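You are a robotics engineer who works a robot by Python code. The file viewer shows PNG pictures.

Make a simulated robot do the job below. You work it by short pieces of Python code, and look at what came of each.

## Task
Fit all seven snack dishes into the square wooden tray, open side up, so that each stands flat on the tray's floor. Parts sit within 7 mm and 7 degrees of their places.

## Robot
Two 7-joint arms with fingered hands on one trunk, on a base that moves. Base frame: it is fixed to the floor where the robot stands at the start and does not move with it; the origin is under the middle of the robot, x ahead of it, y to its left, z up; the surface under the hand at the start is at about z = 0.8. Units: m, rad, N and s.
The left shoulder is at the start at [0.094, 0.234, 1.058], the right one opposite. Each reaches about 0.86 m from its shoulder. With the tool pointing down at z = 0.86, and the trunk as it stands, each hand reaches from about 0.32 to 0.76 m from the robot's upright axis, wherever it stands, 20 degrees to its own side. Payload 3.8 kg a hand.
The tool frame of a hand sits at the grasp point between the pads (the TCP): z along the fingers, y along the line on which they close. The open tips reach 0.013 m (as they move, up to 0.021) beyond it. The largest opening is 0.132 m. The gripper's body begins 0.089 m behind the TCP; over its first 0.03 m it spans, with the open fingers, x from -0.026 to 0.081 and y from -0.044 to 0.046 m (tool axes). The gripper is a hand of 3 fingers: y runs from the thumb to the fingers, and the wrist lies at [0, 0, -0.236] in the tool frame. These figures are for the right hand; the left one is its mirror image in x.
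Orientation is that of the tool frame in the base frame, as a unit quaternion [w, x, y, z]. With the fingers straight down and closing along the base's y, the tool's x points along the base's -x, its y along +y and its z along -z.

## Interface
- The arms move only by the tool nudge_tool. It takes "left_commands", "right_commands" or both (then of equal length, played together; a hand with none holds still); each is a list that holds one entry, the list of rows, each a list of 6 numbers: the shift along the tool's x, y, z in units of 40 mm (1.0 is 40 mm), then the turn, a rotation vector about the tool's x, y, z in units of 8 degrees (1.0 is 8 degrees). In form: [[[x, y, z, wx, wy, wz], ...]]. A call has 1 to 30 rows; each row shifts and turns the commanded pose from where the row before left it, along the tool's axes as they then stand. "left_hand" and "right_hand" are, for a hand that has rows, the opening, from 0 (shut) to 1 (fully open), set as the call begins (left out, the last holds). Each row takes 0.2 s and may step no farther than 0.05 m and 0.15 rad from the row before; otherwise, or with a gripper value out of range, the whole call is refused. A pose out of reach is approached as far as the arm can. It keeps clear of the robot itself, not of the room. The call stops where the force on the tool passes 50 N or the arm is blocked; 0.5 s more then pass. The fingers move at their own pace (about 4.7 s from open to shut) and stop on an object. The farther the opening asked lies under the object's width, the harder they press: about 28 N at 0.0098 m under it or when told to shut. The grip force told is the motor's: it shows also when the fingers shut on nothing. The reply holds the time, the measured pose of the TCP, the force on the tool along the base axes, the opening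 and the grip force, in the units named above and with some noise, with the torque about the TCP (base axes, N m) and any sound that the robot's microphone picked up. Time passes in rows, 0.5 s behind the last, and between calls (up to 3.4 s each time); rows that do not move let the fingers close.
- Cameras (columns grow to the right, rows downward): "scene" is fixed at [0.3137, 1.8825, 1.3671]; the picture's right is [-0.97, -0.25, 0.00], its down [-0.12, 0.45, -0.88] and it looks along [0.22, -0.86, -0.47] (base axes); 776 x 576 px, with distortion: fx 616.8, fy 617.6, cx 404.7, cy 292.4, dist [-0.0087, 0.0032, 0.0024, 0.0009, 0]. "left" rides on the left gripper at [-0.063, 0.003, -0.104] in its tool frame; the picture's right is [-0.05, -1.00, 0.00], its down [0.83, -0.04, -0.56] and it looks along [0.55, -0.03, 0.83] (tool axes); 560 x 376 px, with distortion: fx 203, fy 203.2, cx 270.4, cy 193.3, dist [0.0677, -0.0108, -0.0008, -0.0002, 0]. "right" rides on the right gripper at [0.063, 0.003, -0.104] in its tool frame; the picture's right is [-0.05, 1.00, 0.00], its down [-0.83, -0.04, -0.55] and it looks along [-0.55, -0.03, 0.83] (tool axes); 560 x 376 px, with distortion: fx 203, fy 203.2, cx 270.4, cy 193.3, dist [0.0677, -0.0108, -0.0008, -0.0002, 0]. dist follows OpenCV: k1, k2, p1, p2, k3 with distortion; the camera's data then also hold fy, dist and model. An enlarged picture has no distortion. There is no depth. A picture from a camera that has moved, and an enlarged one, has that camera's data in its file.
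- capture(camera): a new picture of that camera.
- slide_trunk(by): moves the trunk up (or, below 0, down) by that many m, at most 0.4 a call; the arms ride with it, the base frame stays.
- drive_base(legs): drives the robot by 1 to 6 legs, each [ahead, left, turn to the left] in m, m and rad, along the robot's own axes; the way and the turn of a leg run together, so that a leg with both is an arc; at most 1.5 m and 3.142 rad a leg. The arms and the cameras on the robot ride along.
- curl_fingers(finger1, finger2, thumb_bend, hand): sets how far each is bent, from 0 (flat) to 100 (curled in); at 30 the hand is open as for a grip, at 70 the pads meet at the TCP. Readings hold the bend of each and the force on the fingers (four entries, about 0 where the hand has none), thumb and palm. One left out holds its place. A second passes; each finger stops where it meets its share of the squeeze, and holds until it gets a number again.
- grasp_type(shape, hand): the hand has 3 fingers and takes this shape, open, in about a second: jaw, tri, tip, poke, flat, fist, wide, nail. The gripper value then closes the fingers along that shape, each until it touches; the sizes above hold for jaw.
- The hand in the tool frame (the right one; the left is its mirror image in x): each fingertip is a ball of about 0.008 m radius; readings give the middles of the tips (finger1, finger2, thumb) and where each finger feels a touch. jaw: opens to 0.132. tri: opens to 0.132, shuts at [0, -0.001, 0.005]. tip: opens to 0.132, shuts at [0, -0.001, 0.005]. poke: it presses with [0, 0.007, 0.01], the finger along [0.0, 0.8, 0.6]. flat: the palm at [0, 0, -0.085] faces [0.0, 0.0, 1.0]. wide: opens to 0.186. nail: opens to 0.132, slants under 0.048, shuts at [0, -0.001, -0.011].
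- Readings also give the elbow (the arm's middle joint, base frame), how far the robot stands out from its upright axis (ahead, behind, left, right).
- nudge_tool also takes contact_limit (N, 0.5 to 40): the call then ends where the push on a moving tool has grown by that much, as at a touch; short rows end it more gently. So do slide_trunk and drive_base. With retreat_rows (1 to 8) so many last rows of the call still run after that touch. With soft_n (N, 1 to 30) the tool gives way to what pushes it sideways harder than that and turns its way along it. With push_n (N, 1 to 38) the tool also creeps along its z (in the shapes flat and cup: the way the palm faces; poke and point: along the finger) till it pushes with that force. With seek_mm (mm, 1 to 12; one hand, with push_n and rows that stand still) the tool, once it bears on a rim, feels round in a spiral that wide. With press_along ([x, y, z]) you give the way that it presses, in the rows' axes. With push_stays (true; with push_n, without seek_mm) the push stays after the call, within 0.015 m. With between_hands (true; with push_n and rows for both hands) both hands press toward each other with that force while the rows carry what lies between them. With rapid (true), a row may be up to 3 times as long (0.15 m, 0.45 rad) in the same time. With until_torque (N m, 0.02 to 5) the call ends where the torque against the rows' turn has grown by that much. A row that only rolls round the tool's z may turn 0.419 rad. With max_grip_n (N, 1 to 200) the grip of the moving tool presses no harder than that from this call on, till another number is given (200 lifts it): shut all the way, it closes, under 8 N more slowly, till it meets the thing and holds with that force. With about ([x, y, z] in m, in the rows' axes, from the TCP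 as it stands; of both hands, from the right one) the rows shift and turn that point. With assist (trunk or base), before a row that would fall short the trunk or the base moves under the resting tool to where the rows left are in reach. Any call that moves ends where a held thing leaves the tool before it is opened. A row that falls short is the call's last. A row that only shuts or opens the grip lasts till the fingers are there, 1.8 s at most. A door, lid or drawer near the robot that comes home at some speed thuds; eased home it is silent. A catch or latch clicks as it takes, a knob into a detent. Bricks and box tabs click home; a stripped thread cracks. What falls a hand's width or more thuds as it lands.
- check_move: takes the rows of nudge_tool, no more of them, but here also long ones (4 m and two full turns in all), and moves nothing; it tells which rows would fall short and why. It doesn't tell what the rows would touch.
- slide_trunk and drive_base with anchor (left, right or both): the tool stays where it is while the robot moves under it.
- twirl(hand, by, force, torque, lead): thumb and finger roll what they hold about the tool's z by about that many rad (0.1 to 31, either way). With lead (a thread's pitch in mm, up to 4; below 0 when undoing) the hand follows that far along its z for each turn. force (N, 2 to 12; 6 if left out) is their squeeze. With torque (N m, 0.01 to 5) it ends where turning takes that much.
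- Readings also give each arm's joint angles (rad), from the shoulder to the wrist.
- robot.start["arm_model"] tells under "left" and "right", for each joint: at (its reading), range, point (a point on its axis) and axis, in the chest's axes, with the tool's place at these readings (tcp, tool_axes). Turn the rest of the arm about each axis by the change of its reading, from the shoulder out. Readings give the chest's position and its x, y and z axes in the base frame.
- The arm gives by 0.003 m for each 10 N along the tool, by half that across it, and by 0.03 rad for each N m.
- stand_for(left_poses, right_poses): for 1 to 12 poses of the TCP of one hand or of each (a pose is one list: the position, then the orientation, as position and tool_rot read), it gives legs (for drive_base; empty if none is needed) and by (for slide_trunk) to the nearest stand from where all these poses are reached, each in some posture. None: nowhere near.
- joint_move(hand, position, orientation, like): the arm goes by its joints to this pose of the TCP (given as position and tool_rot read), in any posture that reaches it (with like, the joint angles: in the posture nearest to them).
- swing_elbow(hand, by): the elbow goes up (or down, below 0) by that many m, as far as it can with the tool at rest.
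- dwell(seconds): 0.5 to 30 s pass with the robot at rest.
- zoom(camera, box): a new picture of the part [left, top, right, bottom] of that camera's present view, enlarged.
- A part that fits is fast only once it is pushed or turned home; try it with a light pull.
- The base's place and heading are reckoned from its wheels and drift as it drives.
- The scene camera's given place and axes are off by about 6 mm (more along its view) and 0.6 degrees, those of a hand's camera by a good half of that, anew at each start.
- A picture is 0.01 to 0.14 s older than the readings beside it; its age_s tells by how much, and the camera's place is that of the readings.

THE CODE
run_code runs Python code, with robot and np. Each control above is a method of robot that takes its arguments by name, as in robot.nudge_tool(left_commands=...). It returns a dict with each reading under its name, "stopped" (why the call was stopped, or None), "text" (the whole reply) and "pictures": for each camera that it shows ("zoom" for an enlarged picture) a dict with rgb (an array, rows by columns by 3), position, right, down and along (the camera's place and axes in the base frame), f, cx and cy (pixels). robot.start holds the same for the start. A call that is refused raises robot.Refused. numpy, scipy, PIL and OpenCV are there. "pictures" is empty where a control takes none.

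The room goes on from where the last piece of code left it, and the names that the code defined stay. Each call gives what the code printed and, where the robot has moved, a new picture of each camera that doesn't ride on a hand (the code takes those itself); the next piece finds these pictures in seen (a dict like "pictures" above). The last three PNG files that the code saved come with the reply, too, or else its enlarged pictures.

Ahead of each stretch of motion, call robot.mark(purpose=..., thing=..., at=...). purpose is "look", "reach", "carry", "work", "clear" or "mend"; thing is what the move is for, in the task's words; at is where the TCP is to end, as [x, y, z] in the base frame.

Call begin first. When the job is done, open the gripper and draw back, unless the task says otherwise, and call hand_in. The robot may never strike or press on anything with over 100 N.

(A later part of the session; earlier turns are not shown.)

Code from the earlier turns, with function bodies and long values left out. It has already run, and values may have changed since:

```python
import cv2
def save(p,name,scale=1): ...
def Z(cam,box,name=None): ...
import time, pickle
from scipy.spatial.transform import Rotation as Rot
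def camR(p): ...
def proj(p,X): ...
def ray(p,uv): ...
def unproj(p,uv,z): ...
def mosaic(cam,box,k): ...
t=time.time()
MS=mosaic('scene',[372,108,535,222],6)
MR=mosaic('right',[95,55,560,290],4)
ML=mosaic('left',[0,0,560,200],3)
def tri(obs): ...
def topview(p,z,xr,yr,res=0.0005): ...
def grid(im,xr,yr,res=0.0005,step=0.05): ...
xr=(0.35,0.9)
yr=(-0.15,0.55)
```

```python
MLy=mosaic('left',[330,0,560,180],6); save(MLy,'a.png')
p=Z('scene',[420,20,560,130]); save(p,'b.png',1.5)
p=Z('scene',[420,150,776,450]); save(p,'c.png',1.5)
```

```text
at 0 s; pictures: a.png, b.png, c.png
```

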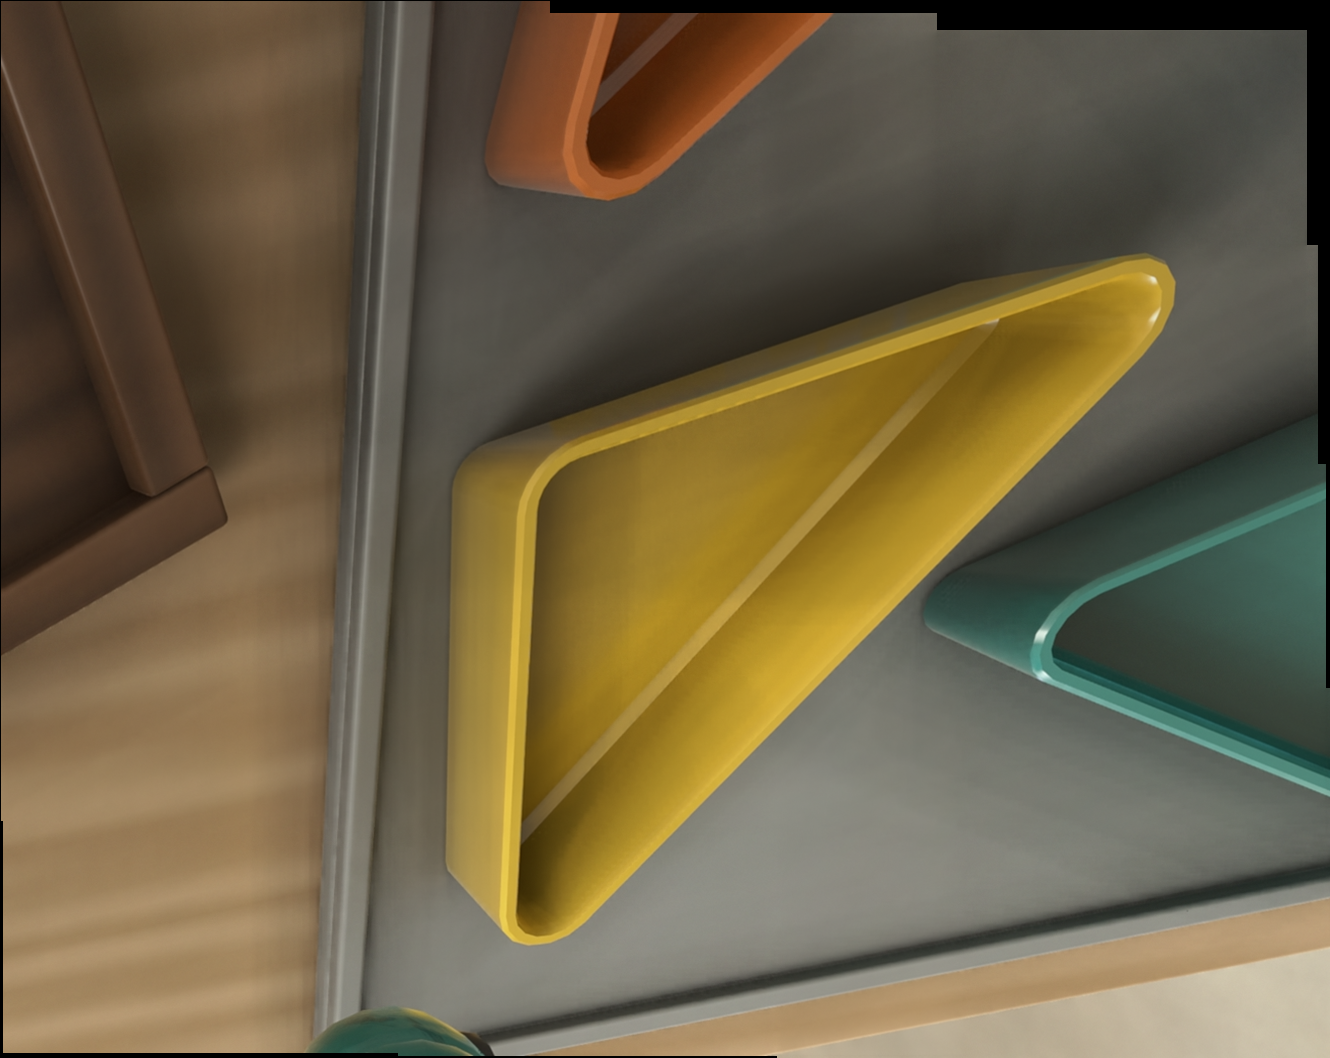

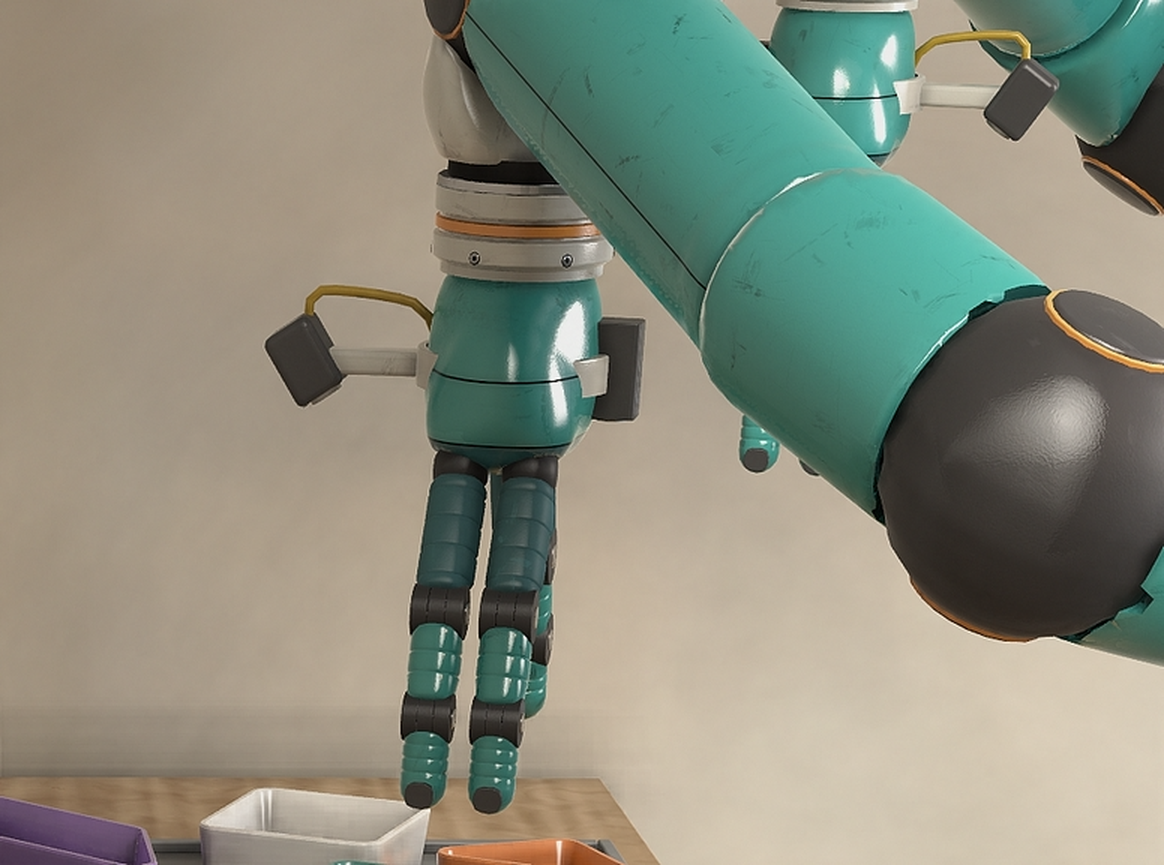

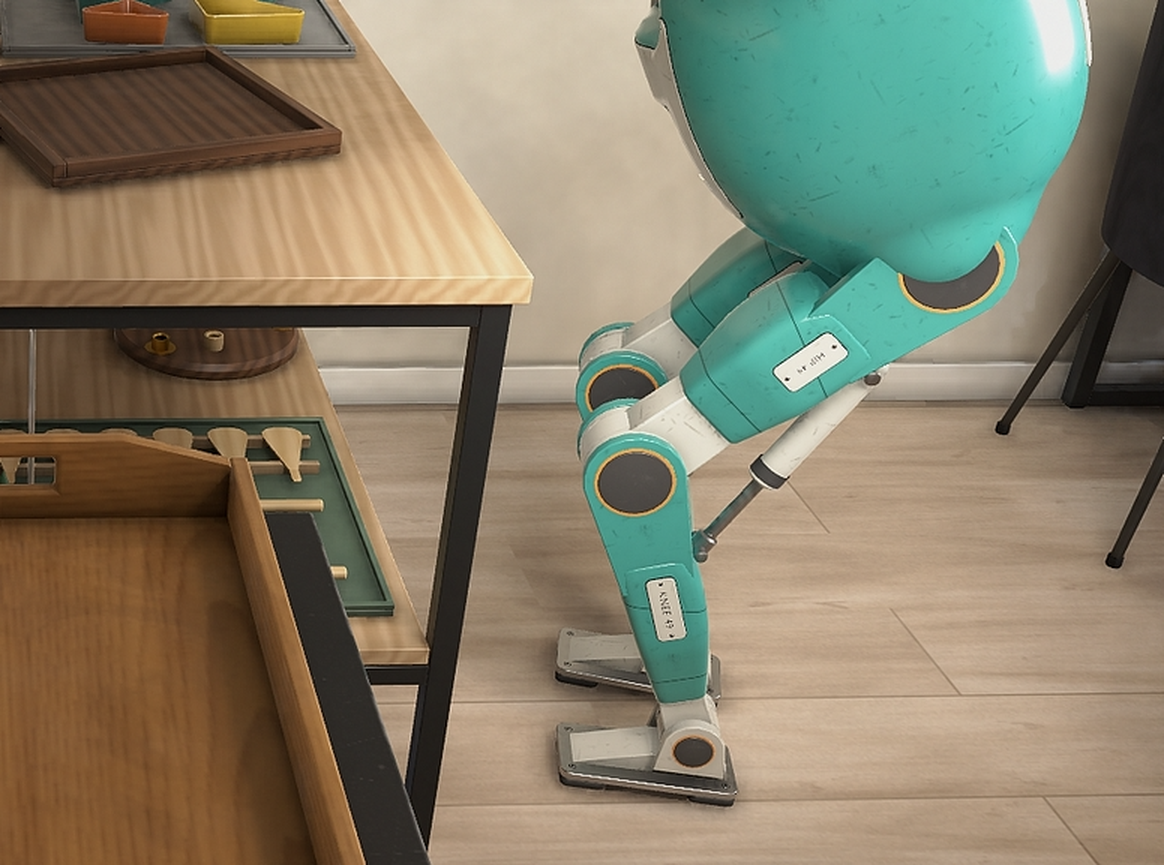

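```python
src=r'''
from scipy.optimize import least_squares
from scipy.ndimage import map_coordinates, gaussian_filter
UNIT={'L':np.array([[0,0],[1,0],[.5,.5]]),'M':np.array([[0,0],[1,0],[.5,.5]])/2**.5,'S':np.array([[0,0],[.5,0],[.25,.25]]),
      'Q':np.array([[0,0],[1,0],[1,1],[0,1]])*2**.5/4,'P':np.array([[0,0],[.5,0],[.75,.25],[.25,.25]])}
UNIT={k:v-v.mean(0) for k,v in UNIT.items()}
TYPE={'T1':'L','T2':'L','Y':'M','O1':'S','O2':'S','W':'Q','P':'P'}
def normals(P):
    e=np.roll(P,-1,0)-P; e/=np.linalg.norm(e,axis=1)[:,None]; return np.c_[e[:,1],-e[:,0]]
def inset(P,d):
    n=normals(P); m=np.roll(n,1,0); return P-d*(n+m)/(1+(n*m).sum(1))[:,None]
def Rz(a): c,s=np.cos(a),np.sin(a); return np.array([[c,-s,0],[s,c,0],[0,0,1.]])
def ring(ty,S,d,r,step=0.004):
    P=UNIT[ty]*S; C=inset(P,d+r); n=normals(P); pts=[];ns=[]
    for i in range(len(P)):
        j=(i+1)%len(P); k=int(np.linalg.norm(UNIT[ty][j]-UNIT[ty][i])*0.22/step)
        t=(np.arange(k)+.5)/k; pts.append(C[i]+np.outer(t,C[j]-C[i])+r*n[i]); ns.append(np.tile(n[i],(k,1)))
        a0=np.arctan2(n[i][1],n[i][0]); da=np.arccos(np.clip(n[i]@n[j],-1,1)); k=int(round(da/0.45)); a=a0+da*(np.arange(k)+.5)/k
        nn=np.c_[np.cos(a),np.sin(a)]; pts.append(C[j]+r*nn); ns.append(nn)
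    return np.vstack(pts),np.vstack(ns)
def dish_local(ty,q):
    out=[]
    for kind,(d,r,z) in enumerate([(q['d'],q['r'],q['H']-0.0004),(q['d']+q['tp'],q['rb'],0.0),(q['d']+q['t'],q['r']-q['t'],q['H']-0.0003)]):
        p,n=ring(ty,q['S'],d,r); out.append(np.c_[p,np.full(len(p),z),n,np.zeros(len(p)),np.full(len(p),kind)])
    return np.vstack(out)
def pose_of(name,q):
    R=Rz(q[name+'.a'])
    if name+'.rx' in q: R=Rot.from_rotvec([q[name+'.rx'],q[name+'.ry'],0]).as_matrix()@R
    z=q[name+'.z'] if name+'.z' in q else (q['zf'] if '@' in name else q['zm'])
    return R,np.array([q[name+'.x'],q[name+'.y'],z])
def base_name(n): return n.split('@')[0].split('#')[0]
def rect(hx,hy,z,kind,n=40,m=0.014):
    out=[]; t=(np.arange(n)+.5)/n*2-1
    for nx,ny in((1,0),(0,1),(-1,0),(0,-1)):
        x=nx*hx+abs(ny)*t*(hx-m); y=ny*hy+abs(nx)*t*(hy-m)
        out.append(np.c_[x,y,np.full(n,z),np.full(n,nx),np.full(n,ny),np.zeros(n),np.full(n,kind)])
    return np.vstack(out)
def obj_pts(name,q):
    b=base_name(name)
    if b=='tray':
        h=q['ti']/2; A=np.vstack([rect(h+q['tw'],h+q['tw'],q['zt'],0),rect(h,h,q['zt'],2),rect(h+q['tw'],h+q['tw'],q['z0'],1),rect(h,h,q['zf'],3)]); R=Rz(q[name+'.a']); t=np.array([q[name+'.x'],q[name+'.y'],0])
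    elif b=='mat':
        A=np.vstack([rect(q['mx'],q['my'],q['zmt'],0),rect(q['mx']-q['mw'],q['my']-q['mw'],q['zmt'],2),rect(q['mx'],q['my'],q['z0'],1)]); R=Rz(q['mat.a']); t=np.array([q['mat.x'],q['mat.y'],0])
    else:
        A=dish_local(TYPE[b],q); R,t=pose_of(name,q)
    return A[:,:3]@R.T+t,A[:,3:6]@R.T,A[:,6].astype(int)
def solids(name,q):
    b=base_name(name)
    def box(R,t,lo,hi):
        N=np.vstack([np.eye(3),-np.eye(3)]); D=np.r_[hi,-np.array(lo)]; Nw=N@R.T; return Nw,D+Nw@t
    if b in('tray','mat'):
        R=Rz(q[name+'.a']); t=np.array([q[name+'.x'],q[name+'.y'],0])
        hx,hy,w,z=(q['ti']/2+q['tw'],)*2+(q['tw'],q['zt']) if b=='tray' else (q['mx'],q['my'],q['mw'],q['zmt'])
        return [box(R,t,lo+[q['z0']],hi+[z]) for lo,hi in (([hx-w,-hy],[hx,hy]),([-hx,-hy],[-hx+w,hy]),([-hx,hy-w],[hx,hy]),([-hx,-hy],[hx,-hy+w]))]
    R,t=pose_of(name,q); p,n=ring(TYPE[b],q['S'],q['d'],q['r'],step=0.05)
    N=np.c_[n,np.full(len(n),-q['tp']/q['H'])]; D=(n*p).sum(1)-q['tp']
    N=np.vstack([N,[0,0,1],[0,0,-1]]); D=np.r_[D,q['H'],0]; Nw=N@R.T
    return [(Nw,D+Nw@t)]
def hidden(X,C,sol,m):
    N,D=sol; den=(C-X)@N.T; num=(D+m)-X@N.T
    with np.errstate(all='ignore'): t=num/den
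    t0=np.where(den<0,t,-np.inf).max(1); t1=np.where(den>0,t,np.inf).min(1)
    return np.maximum(t0,0)<np.minimum(t1,1)
def cam_of(v,q):
    p=v['pic']; c=p['cam']; R=camR(p); pos=p['position']
    g=lambda pre:np.array([q.get(pre+str(i),0.) for i in range(6)])
    e=g(c+'.e')+g(v['id']+'.e')
    pos=pos+e[:3]@R; R=Rot.from_rotvec(e[3:]).as_matrix().T@R
    if v.get('stand'):
        s=v['stand']; A=Rot.from_rotvec([q.get(s+'.rx',0.),q.get(s+'.ry',0.),q.get(s+'.a',0.)]).as_matrix(); pos=A@pos+[q.get(s+'.x',0.),q.get(s+'.y',0.),0]; R=R@A.T
    o=dict(p); o.update(position=pos,right=R[0],down=R[1],along=R[2]); return o
def lab_of(v):
    if 'lab' not in v:
        l=cv2.cvtColor(v['pic']['rgb'].astype(np.float32)/255,cv2.COLOR_RGB2Lab); v['lab']=gaussian_filter(l,(0.7,0.7,0))
        m=(v['pic']['rgb'].max(2)==0).astype(np.uint8); m=cv2.morphologyEx(m,cv2.MORPH_OPEN,np.ones((3,3),np.uint8))
        for pl in v.get('mask',[]): cv2.fillPoly(m,[np.array(pl,np.int32)],1)
        v['bad']=cv2.dilate(m,np.ones((13,13),np.uint8))
    return v['lab']
def visible(v,name,q):
    c=cam_of(v,q); C=c['position']; X,N,K=obj_pts(name,q); b=base_name(name); lab_of(v)
    isd=b in TYPE; up=pose_of(name,q)[0][:,2] if isd else np.array([0,0,1.])
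    Nw=N-(q['tp']/q['H'] if isd else 0)*up; dv=C-X; dv/=np.linalg.norm(dv,axis=1)[:,None]; face=(Nw*dv).sum(1)
    ok=((K==0)&(face<-0.0))|((K==1)&(face>0.06))|((K==2)&(face>0.05))|((K==3)&(face<-0.3))
    if v.get('nobottom') or (b=='tray' and c['cam']!='scene'): ok&=(K!=1)&(K!=3)
    for o in v['objs']+v.get('occ',[]):
        if o==name and isd: continue
        for s in solids(o,q): ok&=~hidden(X,C,s,-0.001 if o==name else 0.001)
    ok&=((X-C)@c['along'])>0.02
    uv=proj(c,X); T=np.cross(up,N); t2=proj(c,X+T*0.001)-uv; n2=np.c_[t2[:,1],-t2[:,0]]; n2/=np.linalg.norm(n2,axis=1)[:,None]
    h,w=v['bad'].shape; ok&=(uv[:,0]>8)&(uv[:,0]<w-8)&(uv[:,1]>8)&(uv[:,1]<h-8)
    i=np.where(ok)[0]; i=i[v['bad'][uv[i,1].astype(int),uv[i,0].astype(int)]==0]
    return i,uv[i],n2[i],K[i]
def measure(v,q,rng):
    lab=lab_of(v); M=[]
    for name in v['objs']:
        i,uv,n2,K=visible(v,name,q)
        if not len(i): continue
        s=np.arange(-rng-1,rng+1.01,0.25); tt=np.c_[-n2[:,1],n2[:,0]]
        P=uv[:,None,None,:]+s[None,:,None,None]*n2[:,None,None,:]+np.array([-2,-1,0,1,2])[None,None,:,None]*tt[:,None,None,:]
        prof=np.stack([map_coordinates(lab[...,k],[P[...,1],P[...,0]],order=1,mode='nearest').mean(2) for k in range(3)],-1)
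        g=prof[:,8:]-prof[:,:-8]; b=base_name(name)
        wl=np.where((K<2)&(b in TYPE and b!='W'),0.5,1.0)[:,None]
        G=np.sqrt((wl*g[...,0])**2+g[...,1]**2+g[...,2]**2); s2=s[4:-4]
        j=(G*np.exp(-0.5*(s2/(rng*1.0))**2)).argmax(1)
        for _ in range(6):
            r=np.arange(len(j)); j=np.where(G[r,np.minimum(j+1,len(s2)-1)]>G[r,j],j+1,np.where(G[r,np.maximum(j-1,0)]>G[r,j],j-1,j))
        ok=(j>0)&(j<len(s2)-1)&(G[np.arange(len(j)),j]>2.0)
        M.append((v,name,i[ok],(uv+s2[j][:,None]*n2)[ok],n2[ok],np.where(K[ok]==0,1.,0.6)))
    return M
def resid(M,q,split=False):
    cams={}; objs={}; out=[]
    for v,name,i,uv,n2,w in M:
        if v['id'] not in cams: cams[v['id']]=cam_of(v,q)
        if name not in objs: objs[name]=obj_pts(name,q)[0]
        out.append(((proj(cams[v['id']],objs[name][i])-uv)*n2).sum(1)*(1 if split else w*v.get('w',1)) if len(i) else np.zeros(0))
    return out if split else np.concatenate(out)
def solve(M,q,free,prior,sig=3.0,c=1.0):
    sc=np.array([0.005 if (k.endswith(('.a','.rx','.ry','e3','e4','e5'))) else 0.001 for k in free]); x0=np.array([q.get(k,0.) for k in free])
    def f(x):
        qq=dict(q); qq.update(zip(free,x0+x*sc)); r=resid(M,qq); r=np.sign(r)*c*np.sqrt(np.log1p((r/c)**2))
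        return np.r_[r/sig,[(qq[k]-m)/s for k,(m,s) in prior.items() if k in free]]
    s=least_squares(f,np.zeros(len(free)),diff_step=None,method='lm',max_nfev=12*(len(free)+1),xtol=1e-4,ftol=1e-5)
    qq=dict(q); qq.update(zip(free,x0+s.x*sc)); sd=np.sqrt(np.diag(np.linalg.pinv(s.jac.T@s.jac)))*sc
    return qq,dict(zip(free,sd))
def fit(views,q,free,prior,rngs=(10,6,3,2.5)):
    for rg in rngs:
        M=sum([measure(v,q,rg) for v in views],[]); q,sd=solve(M,q,free,prior,c=max(0.8,rg/3))
    return q,sd,M
def overlay(v,q,name,M=None,scale=1,crop=None):
    im=cv2.resize(v['pic']['rgb'],None,fx=scale,fy=scale,interpolation=cv2.INTER_CUBIC); c=cam_of(v,q)
    P=lambda u:tuple(int(round(a)) for a in ((u+.5)*scale-.5)*8)
    for o in v['objs']:
        i,uv,n2,K=visible(v,o,q)
        for u,k in zip(uv,K): cv2.circle(im,P(u),10,[(255,0,0),(0,0,255),(255,0,255),(255,255,0)][k],-1,cv2.LINE_AA,3)
    if crop: im=im[int(crop[1]*scale):int(crop[3]*scale),int(crop[0]*scale):int(crop[2]*scale)]
    save(im,name)
def report(M,q):
    d={}
    for m,r in zip(M,resid(M,q,True)):
        if len(r): d.setdefault(m[0]['id'],[]).append('%s:%d/%.2f'%(m[1],len(r),np.median(abs(r))))
    for k,x in d.items(): print(k,' '.join(x))
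def E(pre): return [pre+'.e%d'%i for i in range(6)]
def XYA(*ns): return [n+s for n in ns for s in('.x','.y','.a')]
'''
open('fitlib.py','w').write(src); exec(src)
q=dict(S=0.256,d=0.002,r=0.008,rb=0.007,t=0.003,tp=0.002,H=0.036,zm=0.805,z0=0.8,zf=0.806,zt=0.824,ti=0.26,tw=0.011,mx=0.18,my=0.24,mw=0.006,zmt=0.812)
def px(c,r): return np.array([0.95-r*0.0005,0.1-c*0.0005])
corn={'T1':[(255,430),(515,578),(650,313)],'T2':[(418,765),(703,842),(776,558)],'Y':[(184,722),(252,898),(358,657)],'O1':[(137,464),(165,622),(222,530)],'O2':[(852,643),(822,796),(914,733)],'W':[(893,411),(872,556),(1022,572),(1037,428)],'P':[(724,374),(845,338),(938,161),(815,196)]}
for n,cs in corn.items():
    C=np.array([px(*c) for c in cs]); Mo=inset(UNIT[TYPE[n]]*q['S'],q['d']+q['r']); best=None
    for k in range(len(C)):
        Ck=np.roll(C,k,0); a=Mo-Mo.mean(0); b=Ck-Ck.mean(0); ang=np.arctan2((a[:,0]*b[:,1]-a[:,1]*b[:,0]).sum(),(a*b).sum()); R=Rz(ang)[:2,:2]
        err=np.abs(a@R.T-b).max()
        if best is None or err<best[0]-1e-6: best=(err,ang,Ck.mean(0)-R@Mo.mean(0),np.linalg.norm(b)/np.linalg.norm(a))
    print(n,best); q[n+'.a']=best[1]; q[n+'.x'],q[n+'.y']=best[2]
c=unproj(MR,[(1108,38),(37,447),(431,889)],0.812); print(c)
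ctr=(c[0]+c[2])/2; q['mat.x'],q['mat.y']=ctr[:2]; q['mat.a']=np.arctan2(*(c[2]-c[1])[1::-1]); q['mx']=np.linalg.norm(c[2]-c[1])/2; q['my']=np.linalg.norm(c[0]-c[1])/2
c=unproj(ML,[(574,562),(1084,264)],0.824); e=c[0]-c[1]; L=np.linalg.norm(e); print(L); a=np.arctan2(e[1],e[0])-np.pi/2; ctr=c.mean(0)+Rz(a)[:,0]*L/2
q['tray.x'],q['tray.y'],q['tray.a']=ctr[0],ctr[1],a; print(ctr,np.degrees(a))
D7=list(TYPE)
VR0=dict(id='r0',pic=MR,objs=D7+['mat','tray'],mask=[[(0,937),(0,650),(35,630),(60,580),(42,540),(130,480),(135,465),(200,440),(255,460),(275,510),(250,580),(258,615),(243,660),(240,720),(262,790),(300,937)],[(1095,937),(1150,760),(1128,620),(1100,520),(1125,475),(1175,470),(1135,390),(1155,340),(1210,322),(1275,345),(1375,400),(1370,440),(1410,495),(1490,530),(1520,585),(1490,650),(1520,937)],[(1750,535),(1804,535),(1804,605),(1750,605)]],stand='s0')
VL0=dict(id='l0',pic=ML,objs=['Y','O1','T2','mat','tray'],mask=[[(220,592),(285,480),(360,430),(420,420),(460,460),(485,592)],[(1115,592),(1115,540),(1160,505),(1220,520),(1285,592)]],stand='s0')
VS0=dict(id='sc0',pic=MS,objs=D7+['mat','tray'],mask=[[(565,0),(685,0),(665,97),(565,95)]])
# initial scene-camera correction from a few corners
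Xs=np.array([c[0],c[1],*unproj(MR,[(1108,38),(431,889)],0.812),[0.5944,0.0168,0.8386]]); us=np.array([(859,521),(590,343),(887,345),(134,113),(577,283)])
def f(e):
    qq=dict(q); qq.update(zip(E('scene'),e)); return np.r_[(proj(cam_of(VS0,qq),Xs)-us).ravel()/3,e[:3]/0.006,e[3:]/0.01]
s=least_squares(f,np.zeros(6)); print(s.x,s.fun); q.update(zip(E('scene'),s.x))
overlay(VR0,q,'a.png'); overlay(VL0,q,'b.png'); overlay(VS0,q,'c.png',scale=1.5)
```

```text
T1 (np.float64(0.0024760731026261668), np.float64(1.860299998756285), array([ 0.7317047 , -0.13610924]), np.float64(1.0036169385107279))
T2 (np.float64(0.0006078860926490987), np.float64(2.0967450571962285), array([ 0.59085539, -0.21518638]), np.float64(0.9985292052141763))
Y (np.float64(0.0006580795340411019), np.float64(-0.4183204741804134), array([ 0.56970679, -0.03411759]), np.float64(0.9945549075093842))
O1 (np.float64(0.002491453861917632), np.float64(-2.964883797519757), array([0.68032341, 0.01458888]), np.float64(0.9821890143026447))
O2 (np.float64(0.001141973759837045), np.float64(2.952996363803658), array([ 0.58836608, -0.32941534]), np.float64(0.9786176249397736))
W (np.float64(0.0028459105757580316), np.float64(3.0237873224105507), array([ 0.704125, -0.378   ]), np.float64(1.0409227959928462))
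P (np.float64(0.025801744318119026), np.float64(-1.2757188457846067), array([ 0.816375, -0.31525 ]), np.float64(1.0077049328080023))
[[ 0.43448476 -0.01209595  0.812     ]
 [ 0.57713854 -0.48811857  0.812     ]
 [ 0.93596762 -0.37996444  0.812     ]]
0.281710737350107
[0.61599071 0.26266486 0.824     ] 34.47276011270564
[-0.00384706 -0.00264049  0.00189844 -0.01033799  0.00412287 -0.00706792] [ 0.38033171 -0.36891838 -1.30503823 -0.34171847  0.53192481 -0.20071865
  1.13414911  0.47463978 -0.73387747  0.47658465 -0.64117631 -0.44008239
  0.31640623 -1.03379861  0.412287   -0.70679157]
at 0 s; pictures: a.png, b.png, c.png
```

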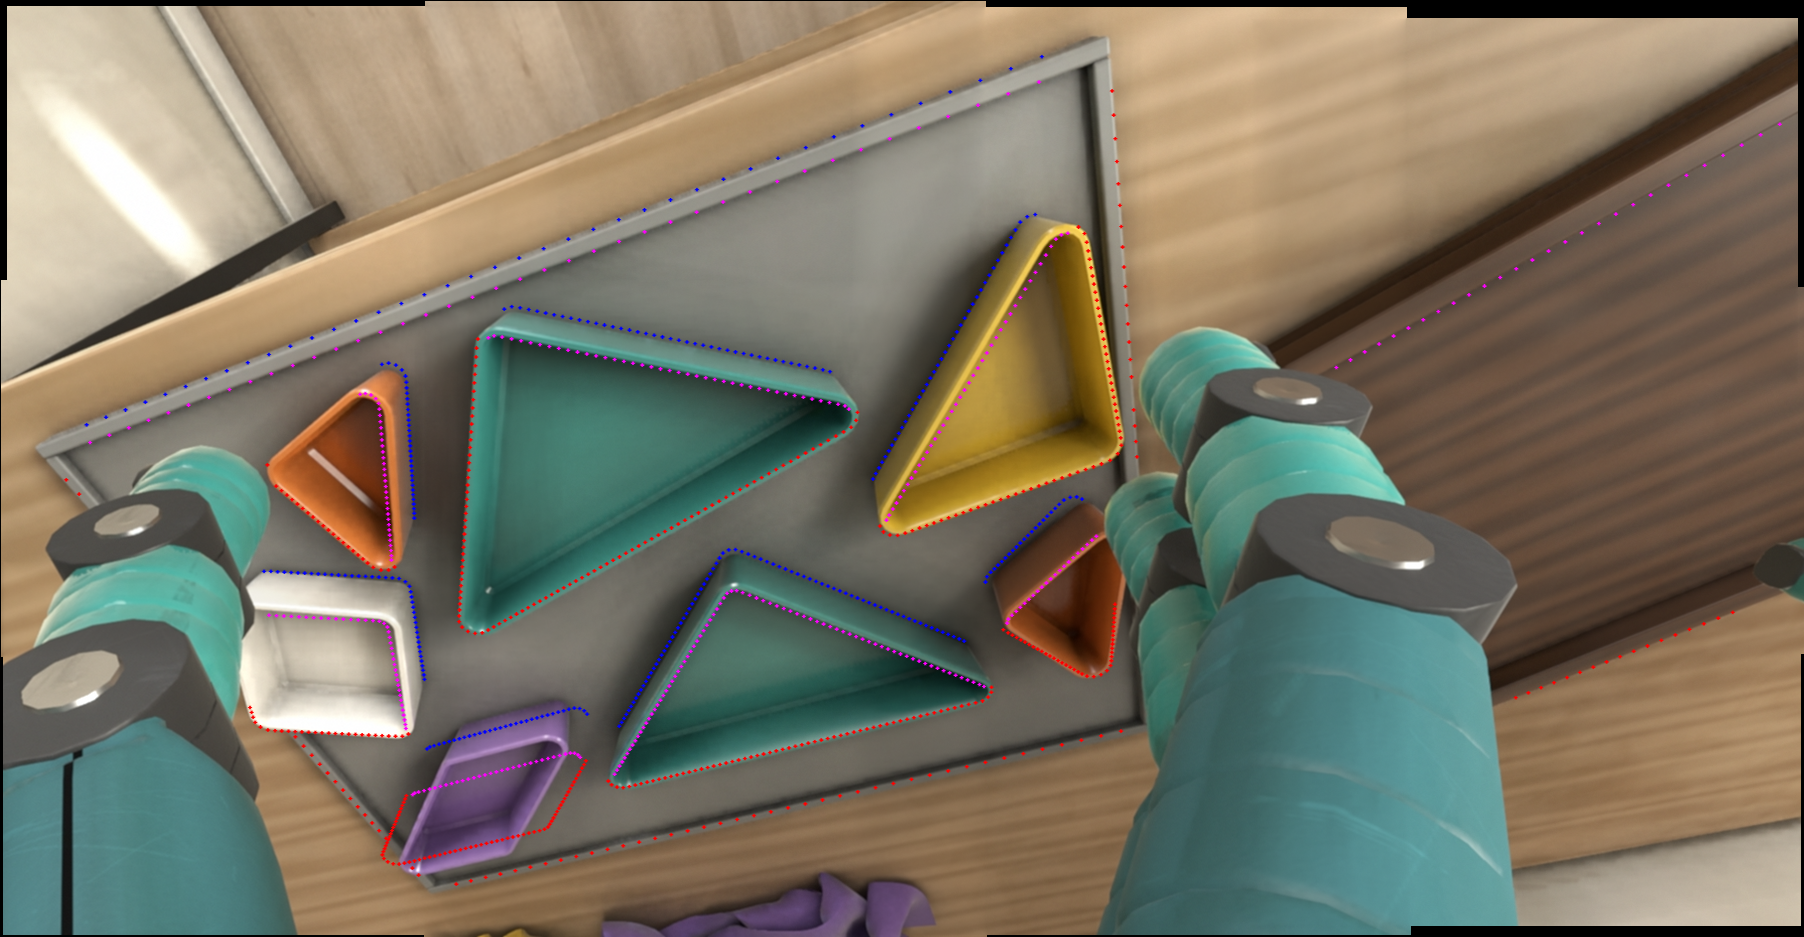

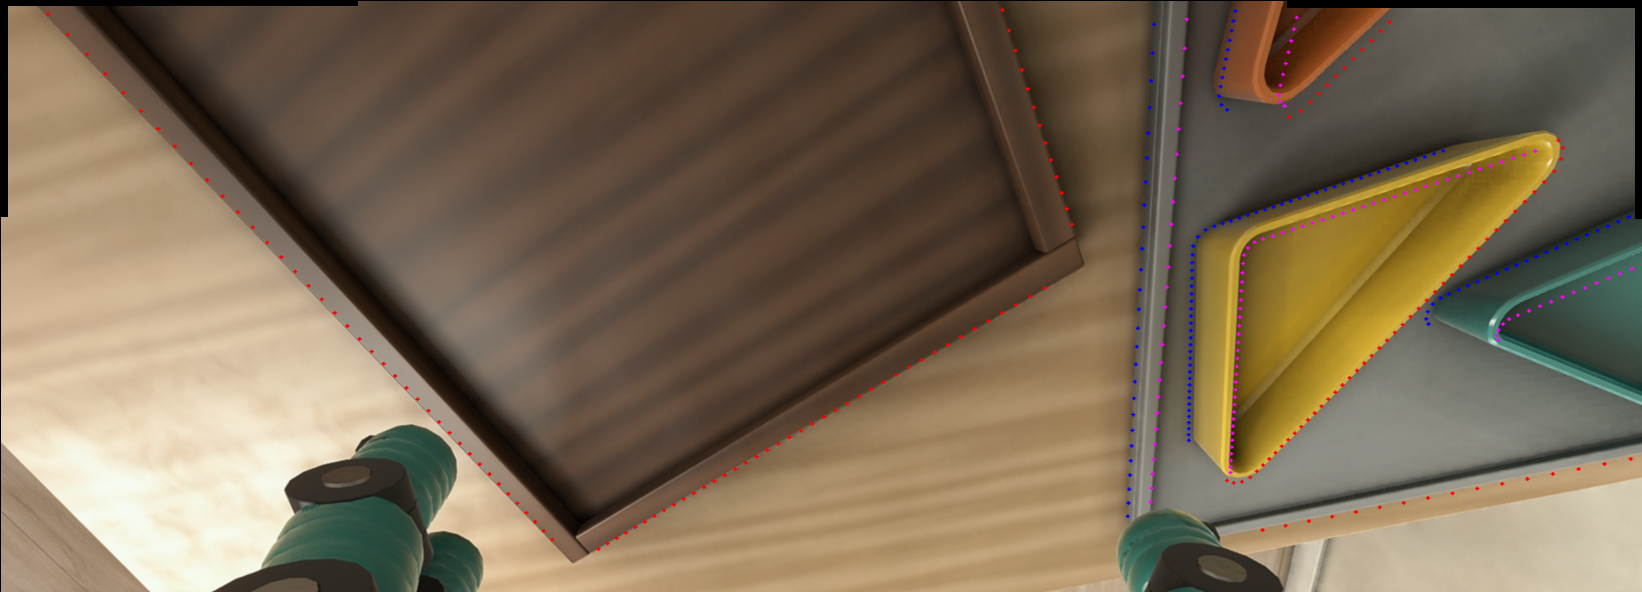

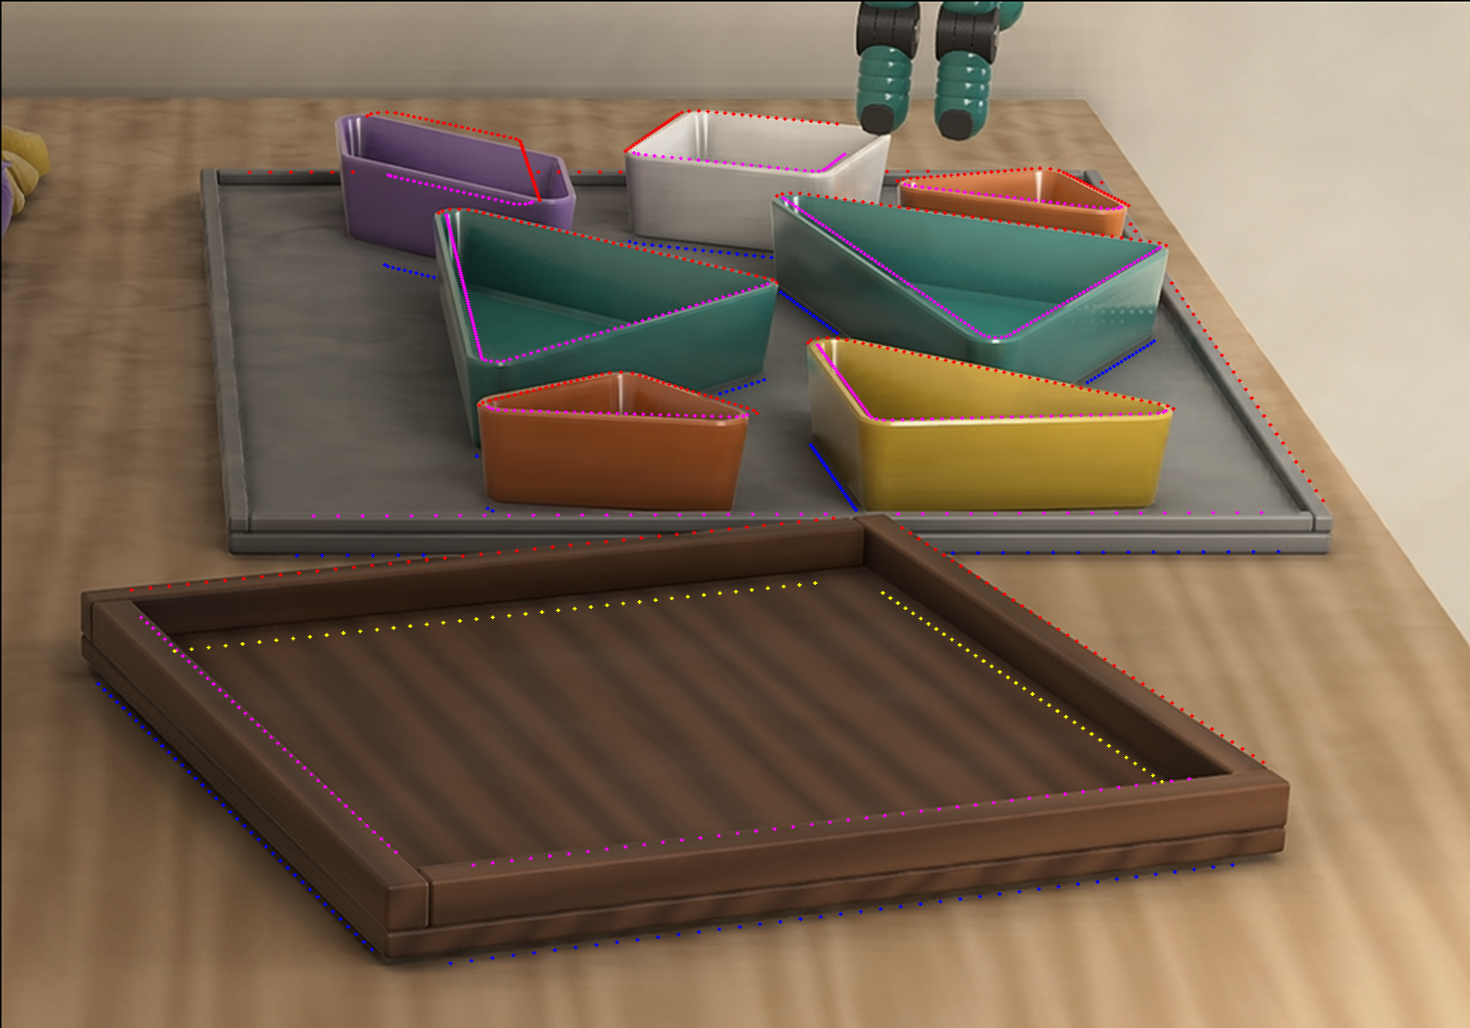

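```python
src=src.replace("'P':np.array([[0,0],[.5,0],[.75,.25],[.25,.25]])","'P':np.array([[0,0],[.5,0],[.25,.25],[-.25,.25]])")
src=src.replace("rect(h+q['tw'],h+q['tw'],q['zt'],0),rect(h,h,q['zt'],2),rect(h+q['tw'],h+q['tw'],q['z0'],1)","rect(h+q['tw']-4e-4,h+q['tw']-4e-4,q['zt']-4e-4,0),rect(h+4e-4,h+4e-4,q['zt']-4e-4,2),rect(h+q['tw']-4e-4,h+q['tw']-4e-4,q['z0']+4e-4,1)")
open('fitlib.py','w').write(src); exec(src)
n='P'; C=np.array([px(*c) for c in corn[n]]); Mo=inset(UNIT['P']*q['S'],q['d']+q['r']); best=None
for k in range(4):
    Ck=np.roll(C,k,0); a=Mo-Mo.mean(0); b=Ck-Ck.mean(0); ang=np.arctan2((a[:,0]*b[:,1]-a[:,1]*b[:,0]).sum(),(a*b).sum()); R=Rz(ang)[:2,:2]; err=np.abs(a@R.T-b).max()
    if best is None or err<best[0]-1e-6: best=(err,ang)
print(best); q['P.a']=best[1]
q.update(H=0.033,zm=0.807,zf=0.810,z0=0.802,tw=0.012,ti=0.258,t=0.0025,tp=0.0025)
geo=['S','d','r','rb','t','tp','H','zm','z0','zf','zt','ti','tw','mx','my','mw','zmt']
prior={}
for c,s in(('scene',1),('left',.55),('right',.55)):
    for i,k in enumerate(E(c)): prior[k]=(0,s*(0.005 if i<3 else 0.008))
prior.update(z0=(0.8,0.01),zf=(0.808,0.01),rb=(0.006,0.002))
free=geo+XYA(*D7,'mat','tray')+E('scene')+E('left')+E('right')
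t=time.time(); q1,sd,M=fit([VR0,VL0,VS0],q,free,prior,(9,6,4,2.5)); print(time.time()-t)
for k in free: print(k,round(q1[k],4),round(sd[k],4),end=' | ')
print(); report(M,q1)
overlay(VR0,q1,'a.png'); overlay(VL0,q1,'b.png'); overlay(VS0,q1,'c.png',scale=1.5)
```

```text
(np.float64(0.0012752810225978668), np.float64(2.6565765898185436))
8.726693391799927
S 0.2587 0.0016 | d 0.0011 0.0003 | r 0.0109 0.0003 | rb 0.0073 0.0005 | t 0.0031 0.0003 | tp 0.0037 0.0003 | H 0.033 0.0004 | zm 0.8085 0.0021 | z0 0.8 0.0021 | zf 0.8102 0.0021 | zt 0.8247 0.0021 | ti 0.2593 0.0012 | tw 0.0115 0.0008 | mx 0.1858 0.0008 | my 0.249 0.001 | mw 0.0061 0.0004 | zmt 0.8132 0.0021 | T1.x 0.7329 0.0022 | T1.y -0.1353 0.0023 | T1.a 1.8622 0.0044 | T2.x 0.5925 0.0021 | T2.y -0.2144 0.0024 | T2.a 2.1009 0.0033 | Y.x 0.5695 0.002 | Y.y -0.0351 0.0021 | Y.a -0.4154 0.0041 | O1.x 0.6809 0.0021 | O1.y 0.0163 0.0021 | O1.a -3.0472 0.0114 | O2.x 0.5896 0.0023 | O2.y -0.3288 0.0027 | O2.a 2.9508 0.0106 | W.x 0.7036 0.0024 | W.y -0.3774 0.0028 | W.a 2.9876 0.0137 | P.x 0.8172 0.0025 | P.y -0.316 0.0027 | P.a 2.6434 0.0065 | mat.x 0.6841 0.0023 | mat.y -0.1977 0.0024 | mat.a 0.2916 0.0025 | tray.x 0.6153 0.0019 | tray.y 0.2612 0.002 | tray.a 0.5963 0.003 | scene.e0 0.0006 0.0039 | scene.e1 -0.0013 0.0028 | scene.e2 -0.0014 0.0046 | scene.e3 -0.0101 0.0007 | scene.e4 0.0024 0.0019 | scene.e5 -0.0105 0.0013 | left.e0 0.0005 0.002 | left.e1 0.0005 0.0019 | left.e2 0.0014 0.0019 | left.e3 0.0001 0.0028 | left.e4 0.0022 0.0025 | left.e5 0.0044 0.0021 | right.e0 0.0005 0.0022 | right.e1 0.0012 0.002 | right.e2 0.0006 0.0019 | right.e3 0.0013 0.002 | right.e4 -0.0017 0.002 | right.e5 -0.0008 0.0019 | 
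r0 T1:223/0.05 T2:183/0.23 Y:147/0.21 O1:81/0.25 O2:107/0.20 W:105/0.22 P:131/0.24 mat:155/0.06 tray:45/0.29
l0 Y:163/0.25 O1:30/0.41 T2:58/0.21 mat:67/0.24 tray:92/0.28
sc0 T1:92/0.44 T2:173/0.29 Y:133/0.34 O1:96/0.20 O2:74/0.44 W:87/0.28 P:101/0.29 mat:86/0.34 tray:302/0.25
at 0 s; pictures: a.png, b.png, c.png
```

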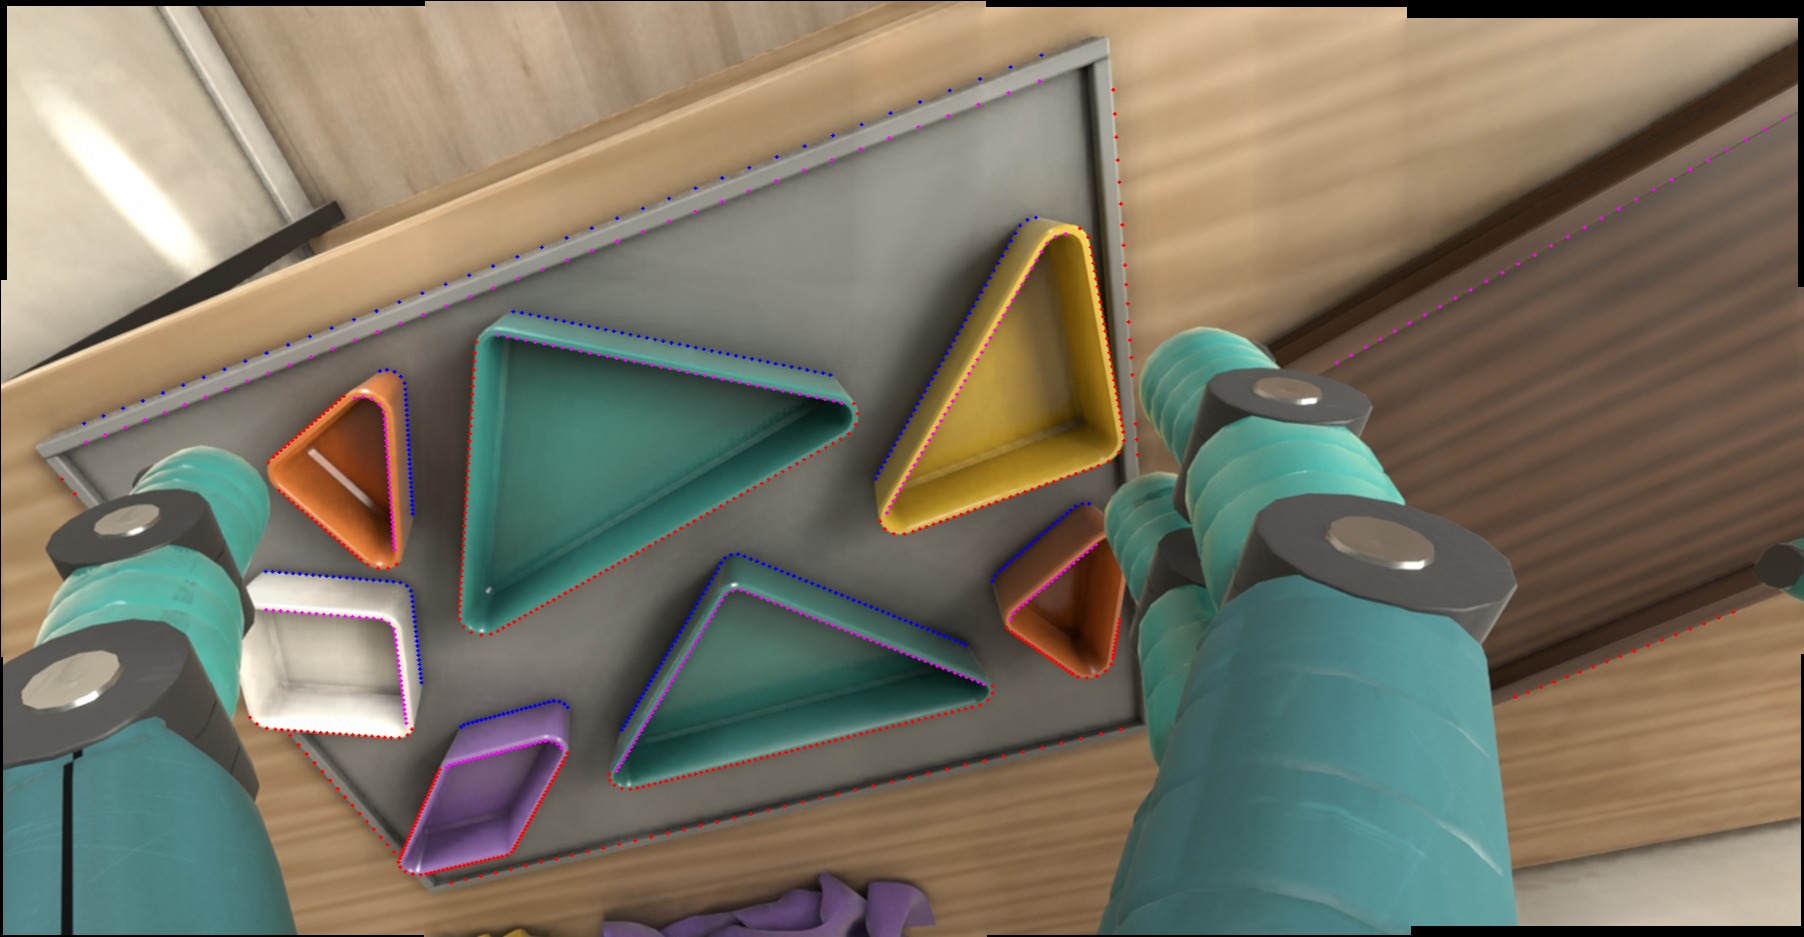

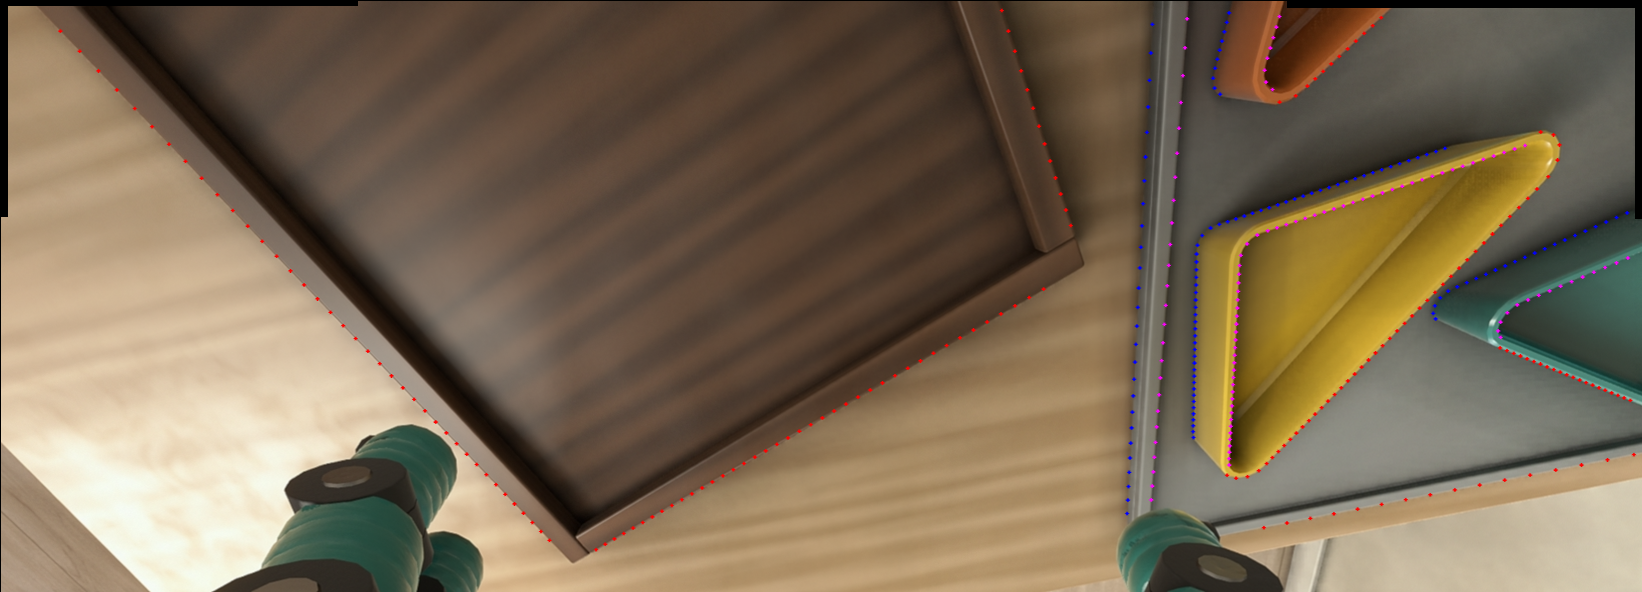

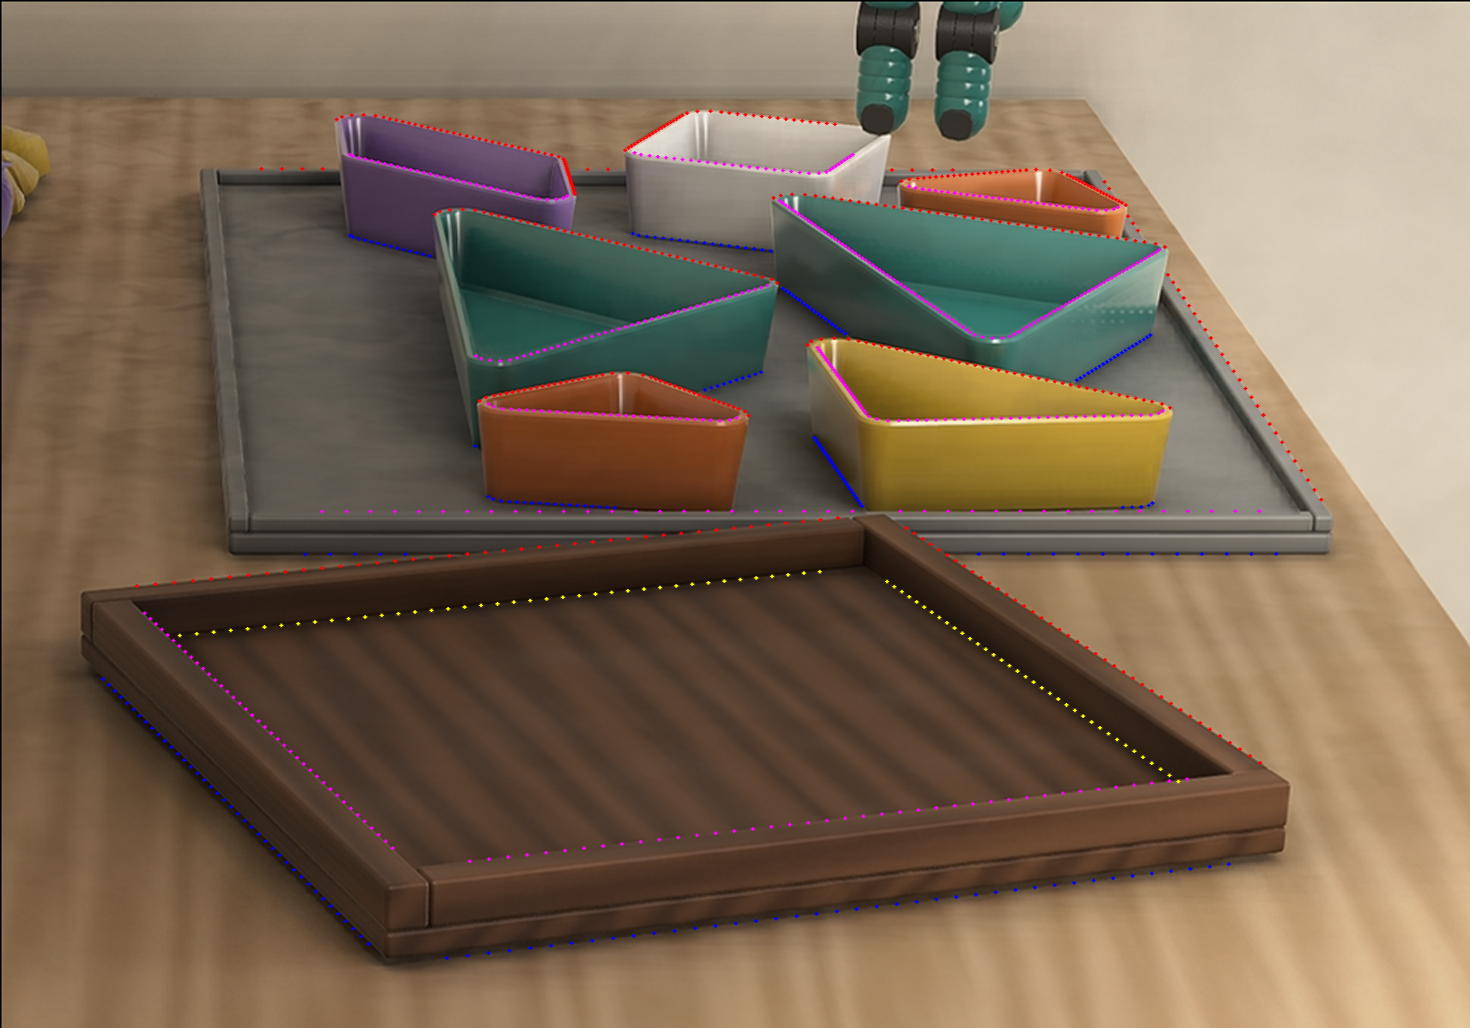

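```python
q=q1
SF=robot.capture(camera='scene')['pictures']['scene']; SF['cam']='scene'
cs=cam_of(dict(id='x',pic=SF),q)
def on_y(p,uv,y):
    d=ray(p,uv); return p['position']+d*((y-p['position'][1])/d[:,1])[:,None]
print('toe',unproj(cs,[(590,418),(589,381),(652,428)],0.0))
print('knee',on_y(cs,[(597,310),(618,316)],0.1), 'belly',on_y(cs,[(618,165),(612,128),(645,222)],0.0))
tb=unproj(cs,[(581,246),(492,119),(292,247)],0.8); print('table',tb)
nrm=np.array([np.cos(q['mat.a']),np.sin(q['mat.a']),0]); print(tb@nrm)
cr=cam_of(VR0,q); print(unproj(cr,[(5,386),(975,10)],0.8)@nrm)
print('leg foot',unproj(cs,[(545,443)],0.0))
print('stool',unproj(cs,[(743,299),(774,344)],0.0))
AM=robot.start['arm_model']['right']
def fk(j,AM=AM,full=False):
    R=np.eye(3); t=np.zeros(3); pts=[];axs=[]
    for k in range(7):
        p=np.array(AM['point'][k]); a=np.array(AM['axis'][k]); a=a/np.linalg.norm(a); pts.append(R@p+t); axs.append(R@a)
        Rk=cv2.Rodrigues(a*(j[k]-AM['at'][k]))[0]; t=R@(p-Rk@p)+t; R=R@Rk
    P=R@np.array(AM['tcp'])+t; A=R@np.array(AM['tool_axes']).T
    return (P,A,np.array(pts),np.array(axs)) if full else (P,A)
CH=np.array(robot.start['chest axes']).T; CP=np.array(robot.start['chest position'])
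P,A,pts,_=fk(robot.start['right_joint angles'],full=True); print(CH@P+CP,(CH@A).round(3),pts@CH.T+CP)
print(robot.check_move(right_commands=[[[-4,0,5,0,0,0]]])['text'])
```

```text
toe [[ 0.10510124  0.12489676  0.        ]
 [ 0.10796473 -0.09148806  0.        ]
 [-0.09567909  0.12227283  0.        ]]
knee [[0.14327543 0.1        0.40445024]
 [0.07796664 0.1        0.39309235]] belly [[1.48392008e-01 0.00000000e+00 8.42243561e-01]
 [1.82602908e-01 0.00000000e+00 9.48619660e-01]
 [4.16214293e-02 2.22044605e-16 6.73981388e-01]]
table [[ 0.24418386  0.53832592  0.8       ]
 [ 0.60762484 -0.67741047  0.8       ]
 [ 0.87084482  0.7239389   0.8       ]]
[0.38864632 0.38721016 1.04221378]
[0.38463602 0.38960051]
leg foot [[0.24633154 0.29158927 0.        ]]
stool [[-0.58727044 -0.94164724  0.        ]
 [-0.62831318 -0.55842414  0.        ]]
[ 0.47747688 -0.16605321  1.06558377] [[-1.     0.     0.002]
 [ 0.     1.    -0.001]
 [-0.002 -0.001 -1.   ]] [[ 0.063794   -0.1739      1.040708  ]
 [ 0.09304982 -0.23319438  1.06053061]
 [ 0.16639412 -0.29001425  1.08788953]
 [ 0.35014778 -0.3996109   1.16541268]
 [ 0.40681256 -0.33486641  1.21585654]
 [ 0.47697893 -0.16570849  1.30197689]
 [ 0.47705052 -0.16576545  1.24696506]]
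every row is in reach
right fingertips at the last pose, as now bent (base frame): [[0.626, -0.092, 0.86], [0.65, -0.092, 0.86], [0.638, -0.241, 0.861]]
at 0 s; pictures: scene
```

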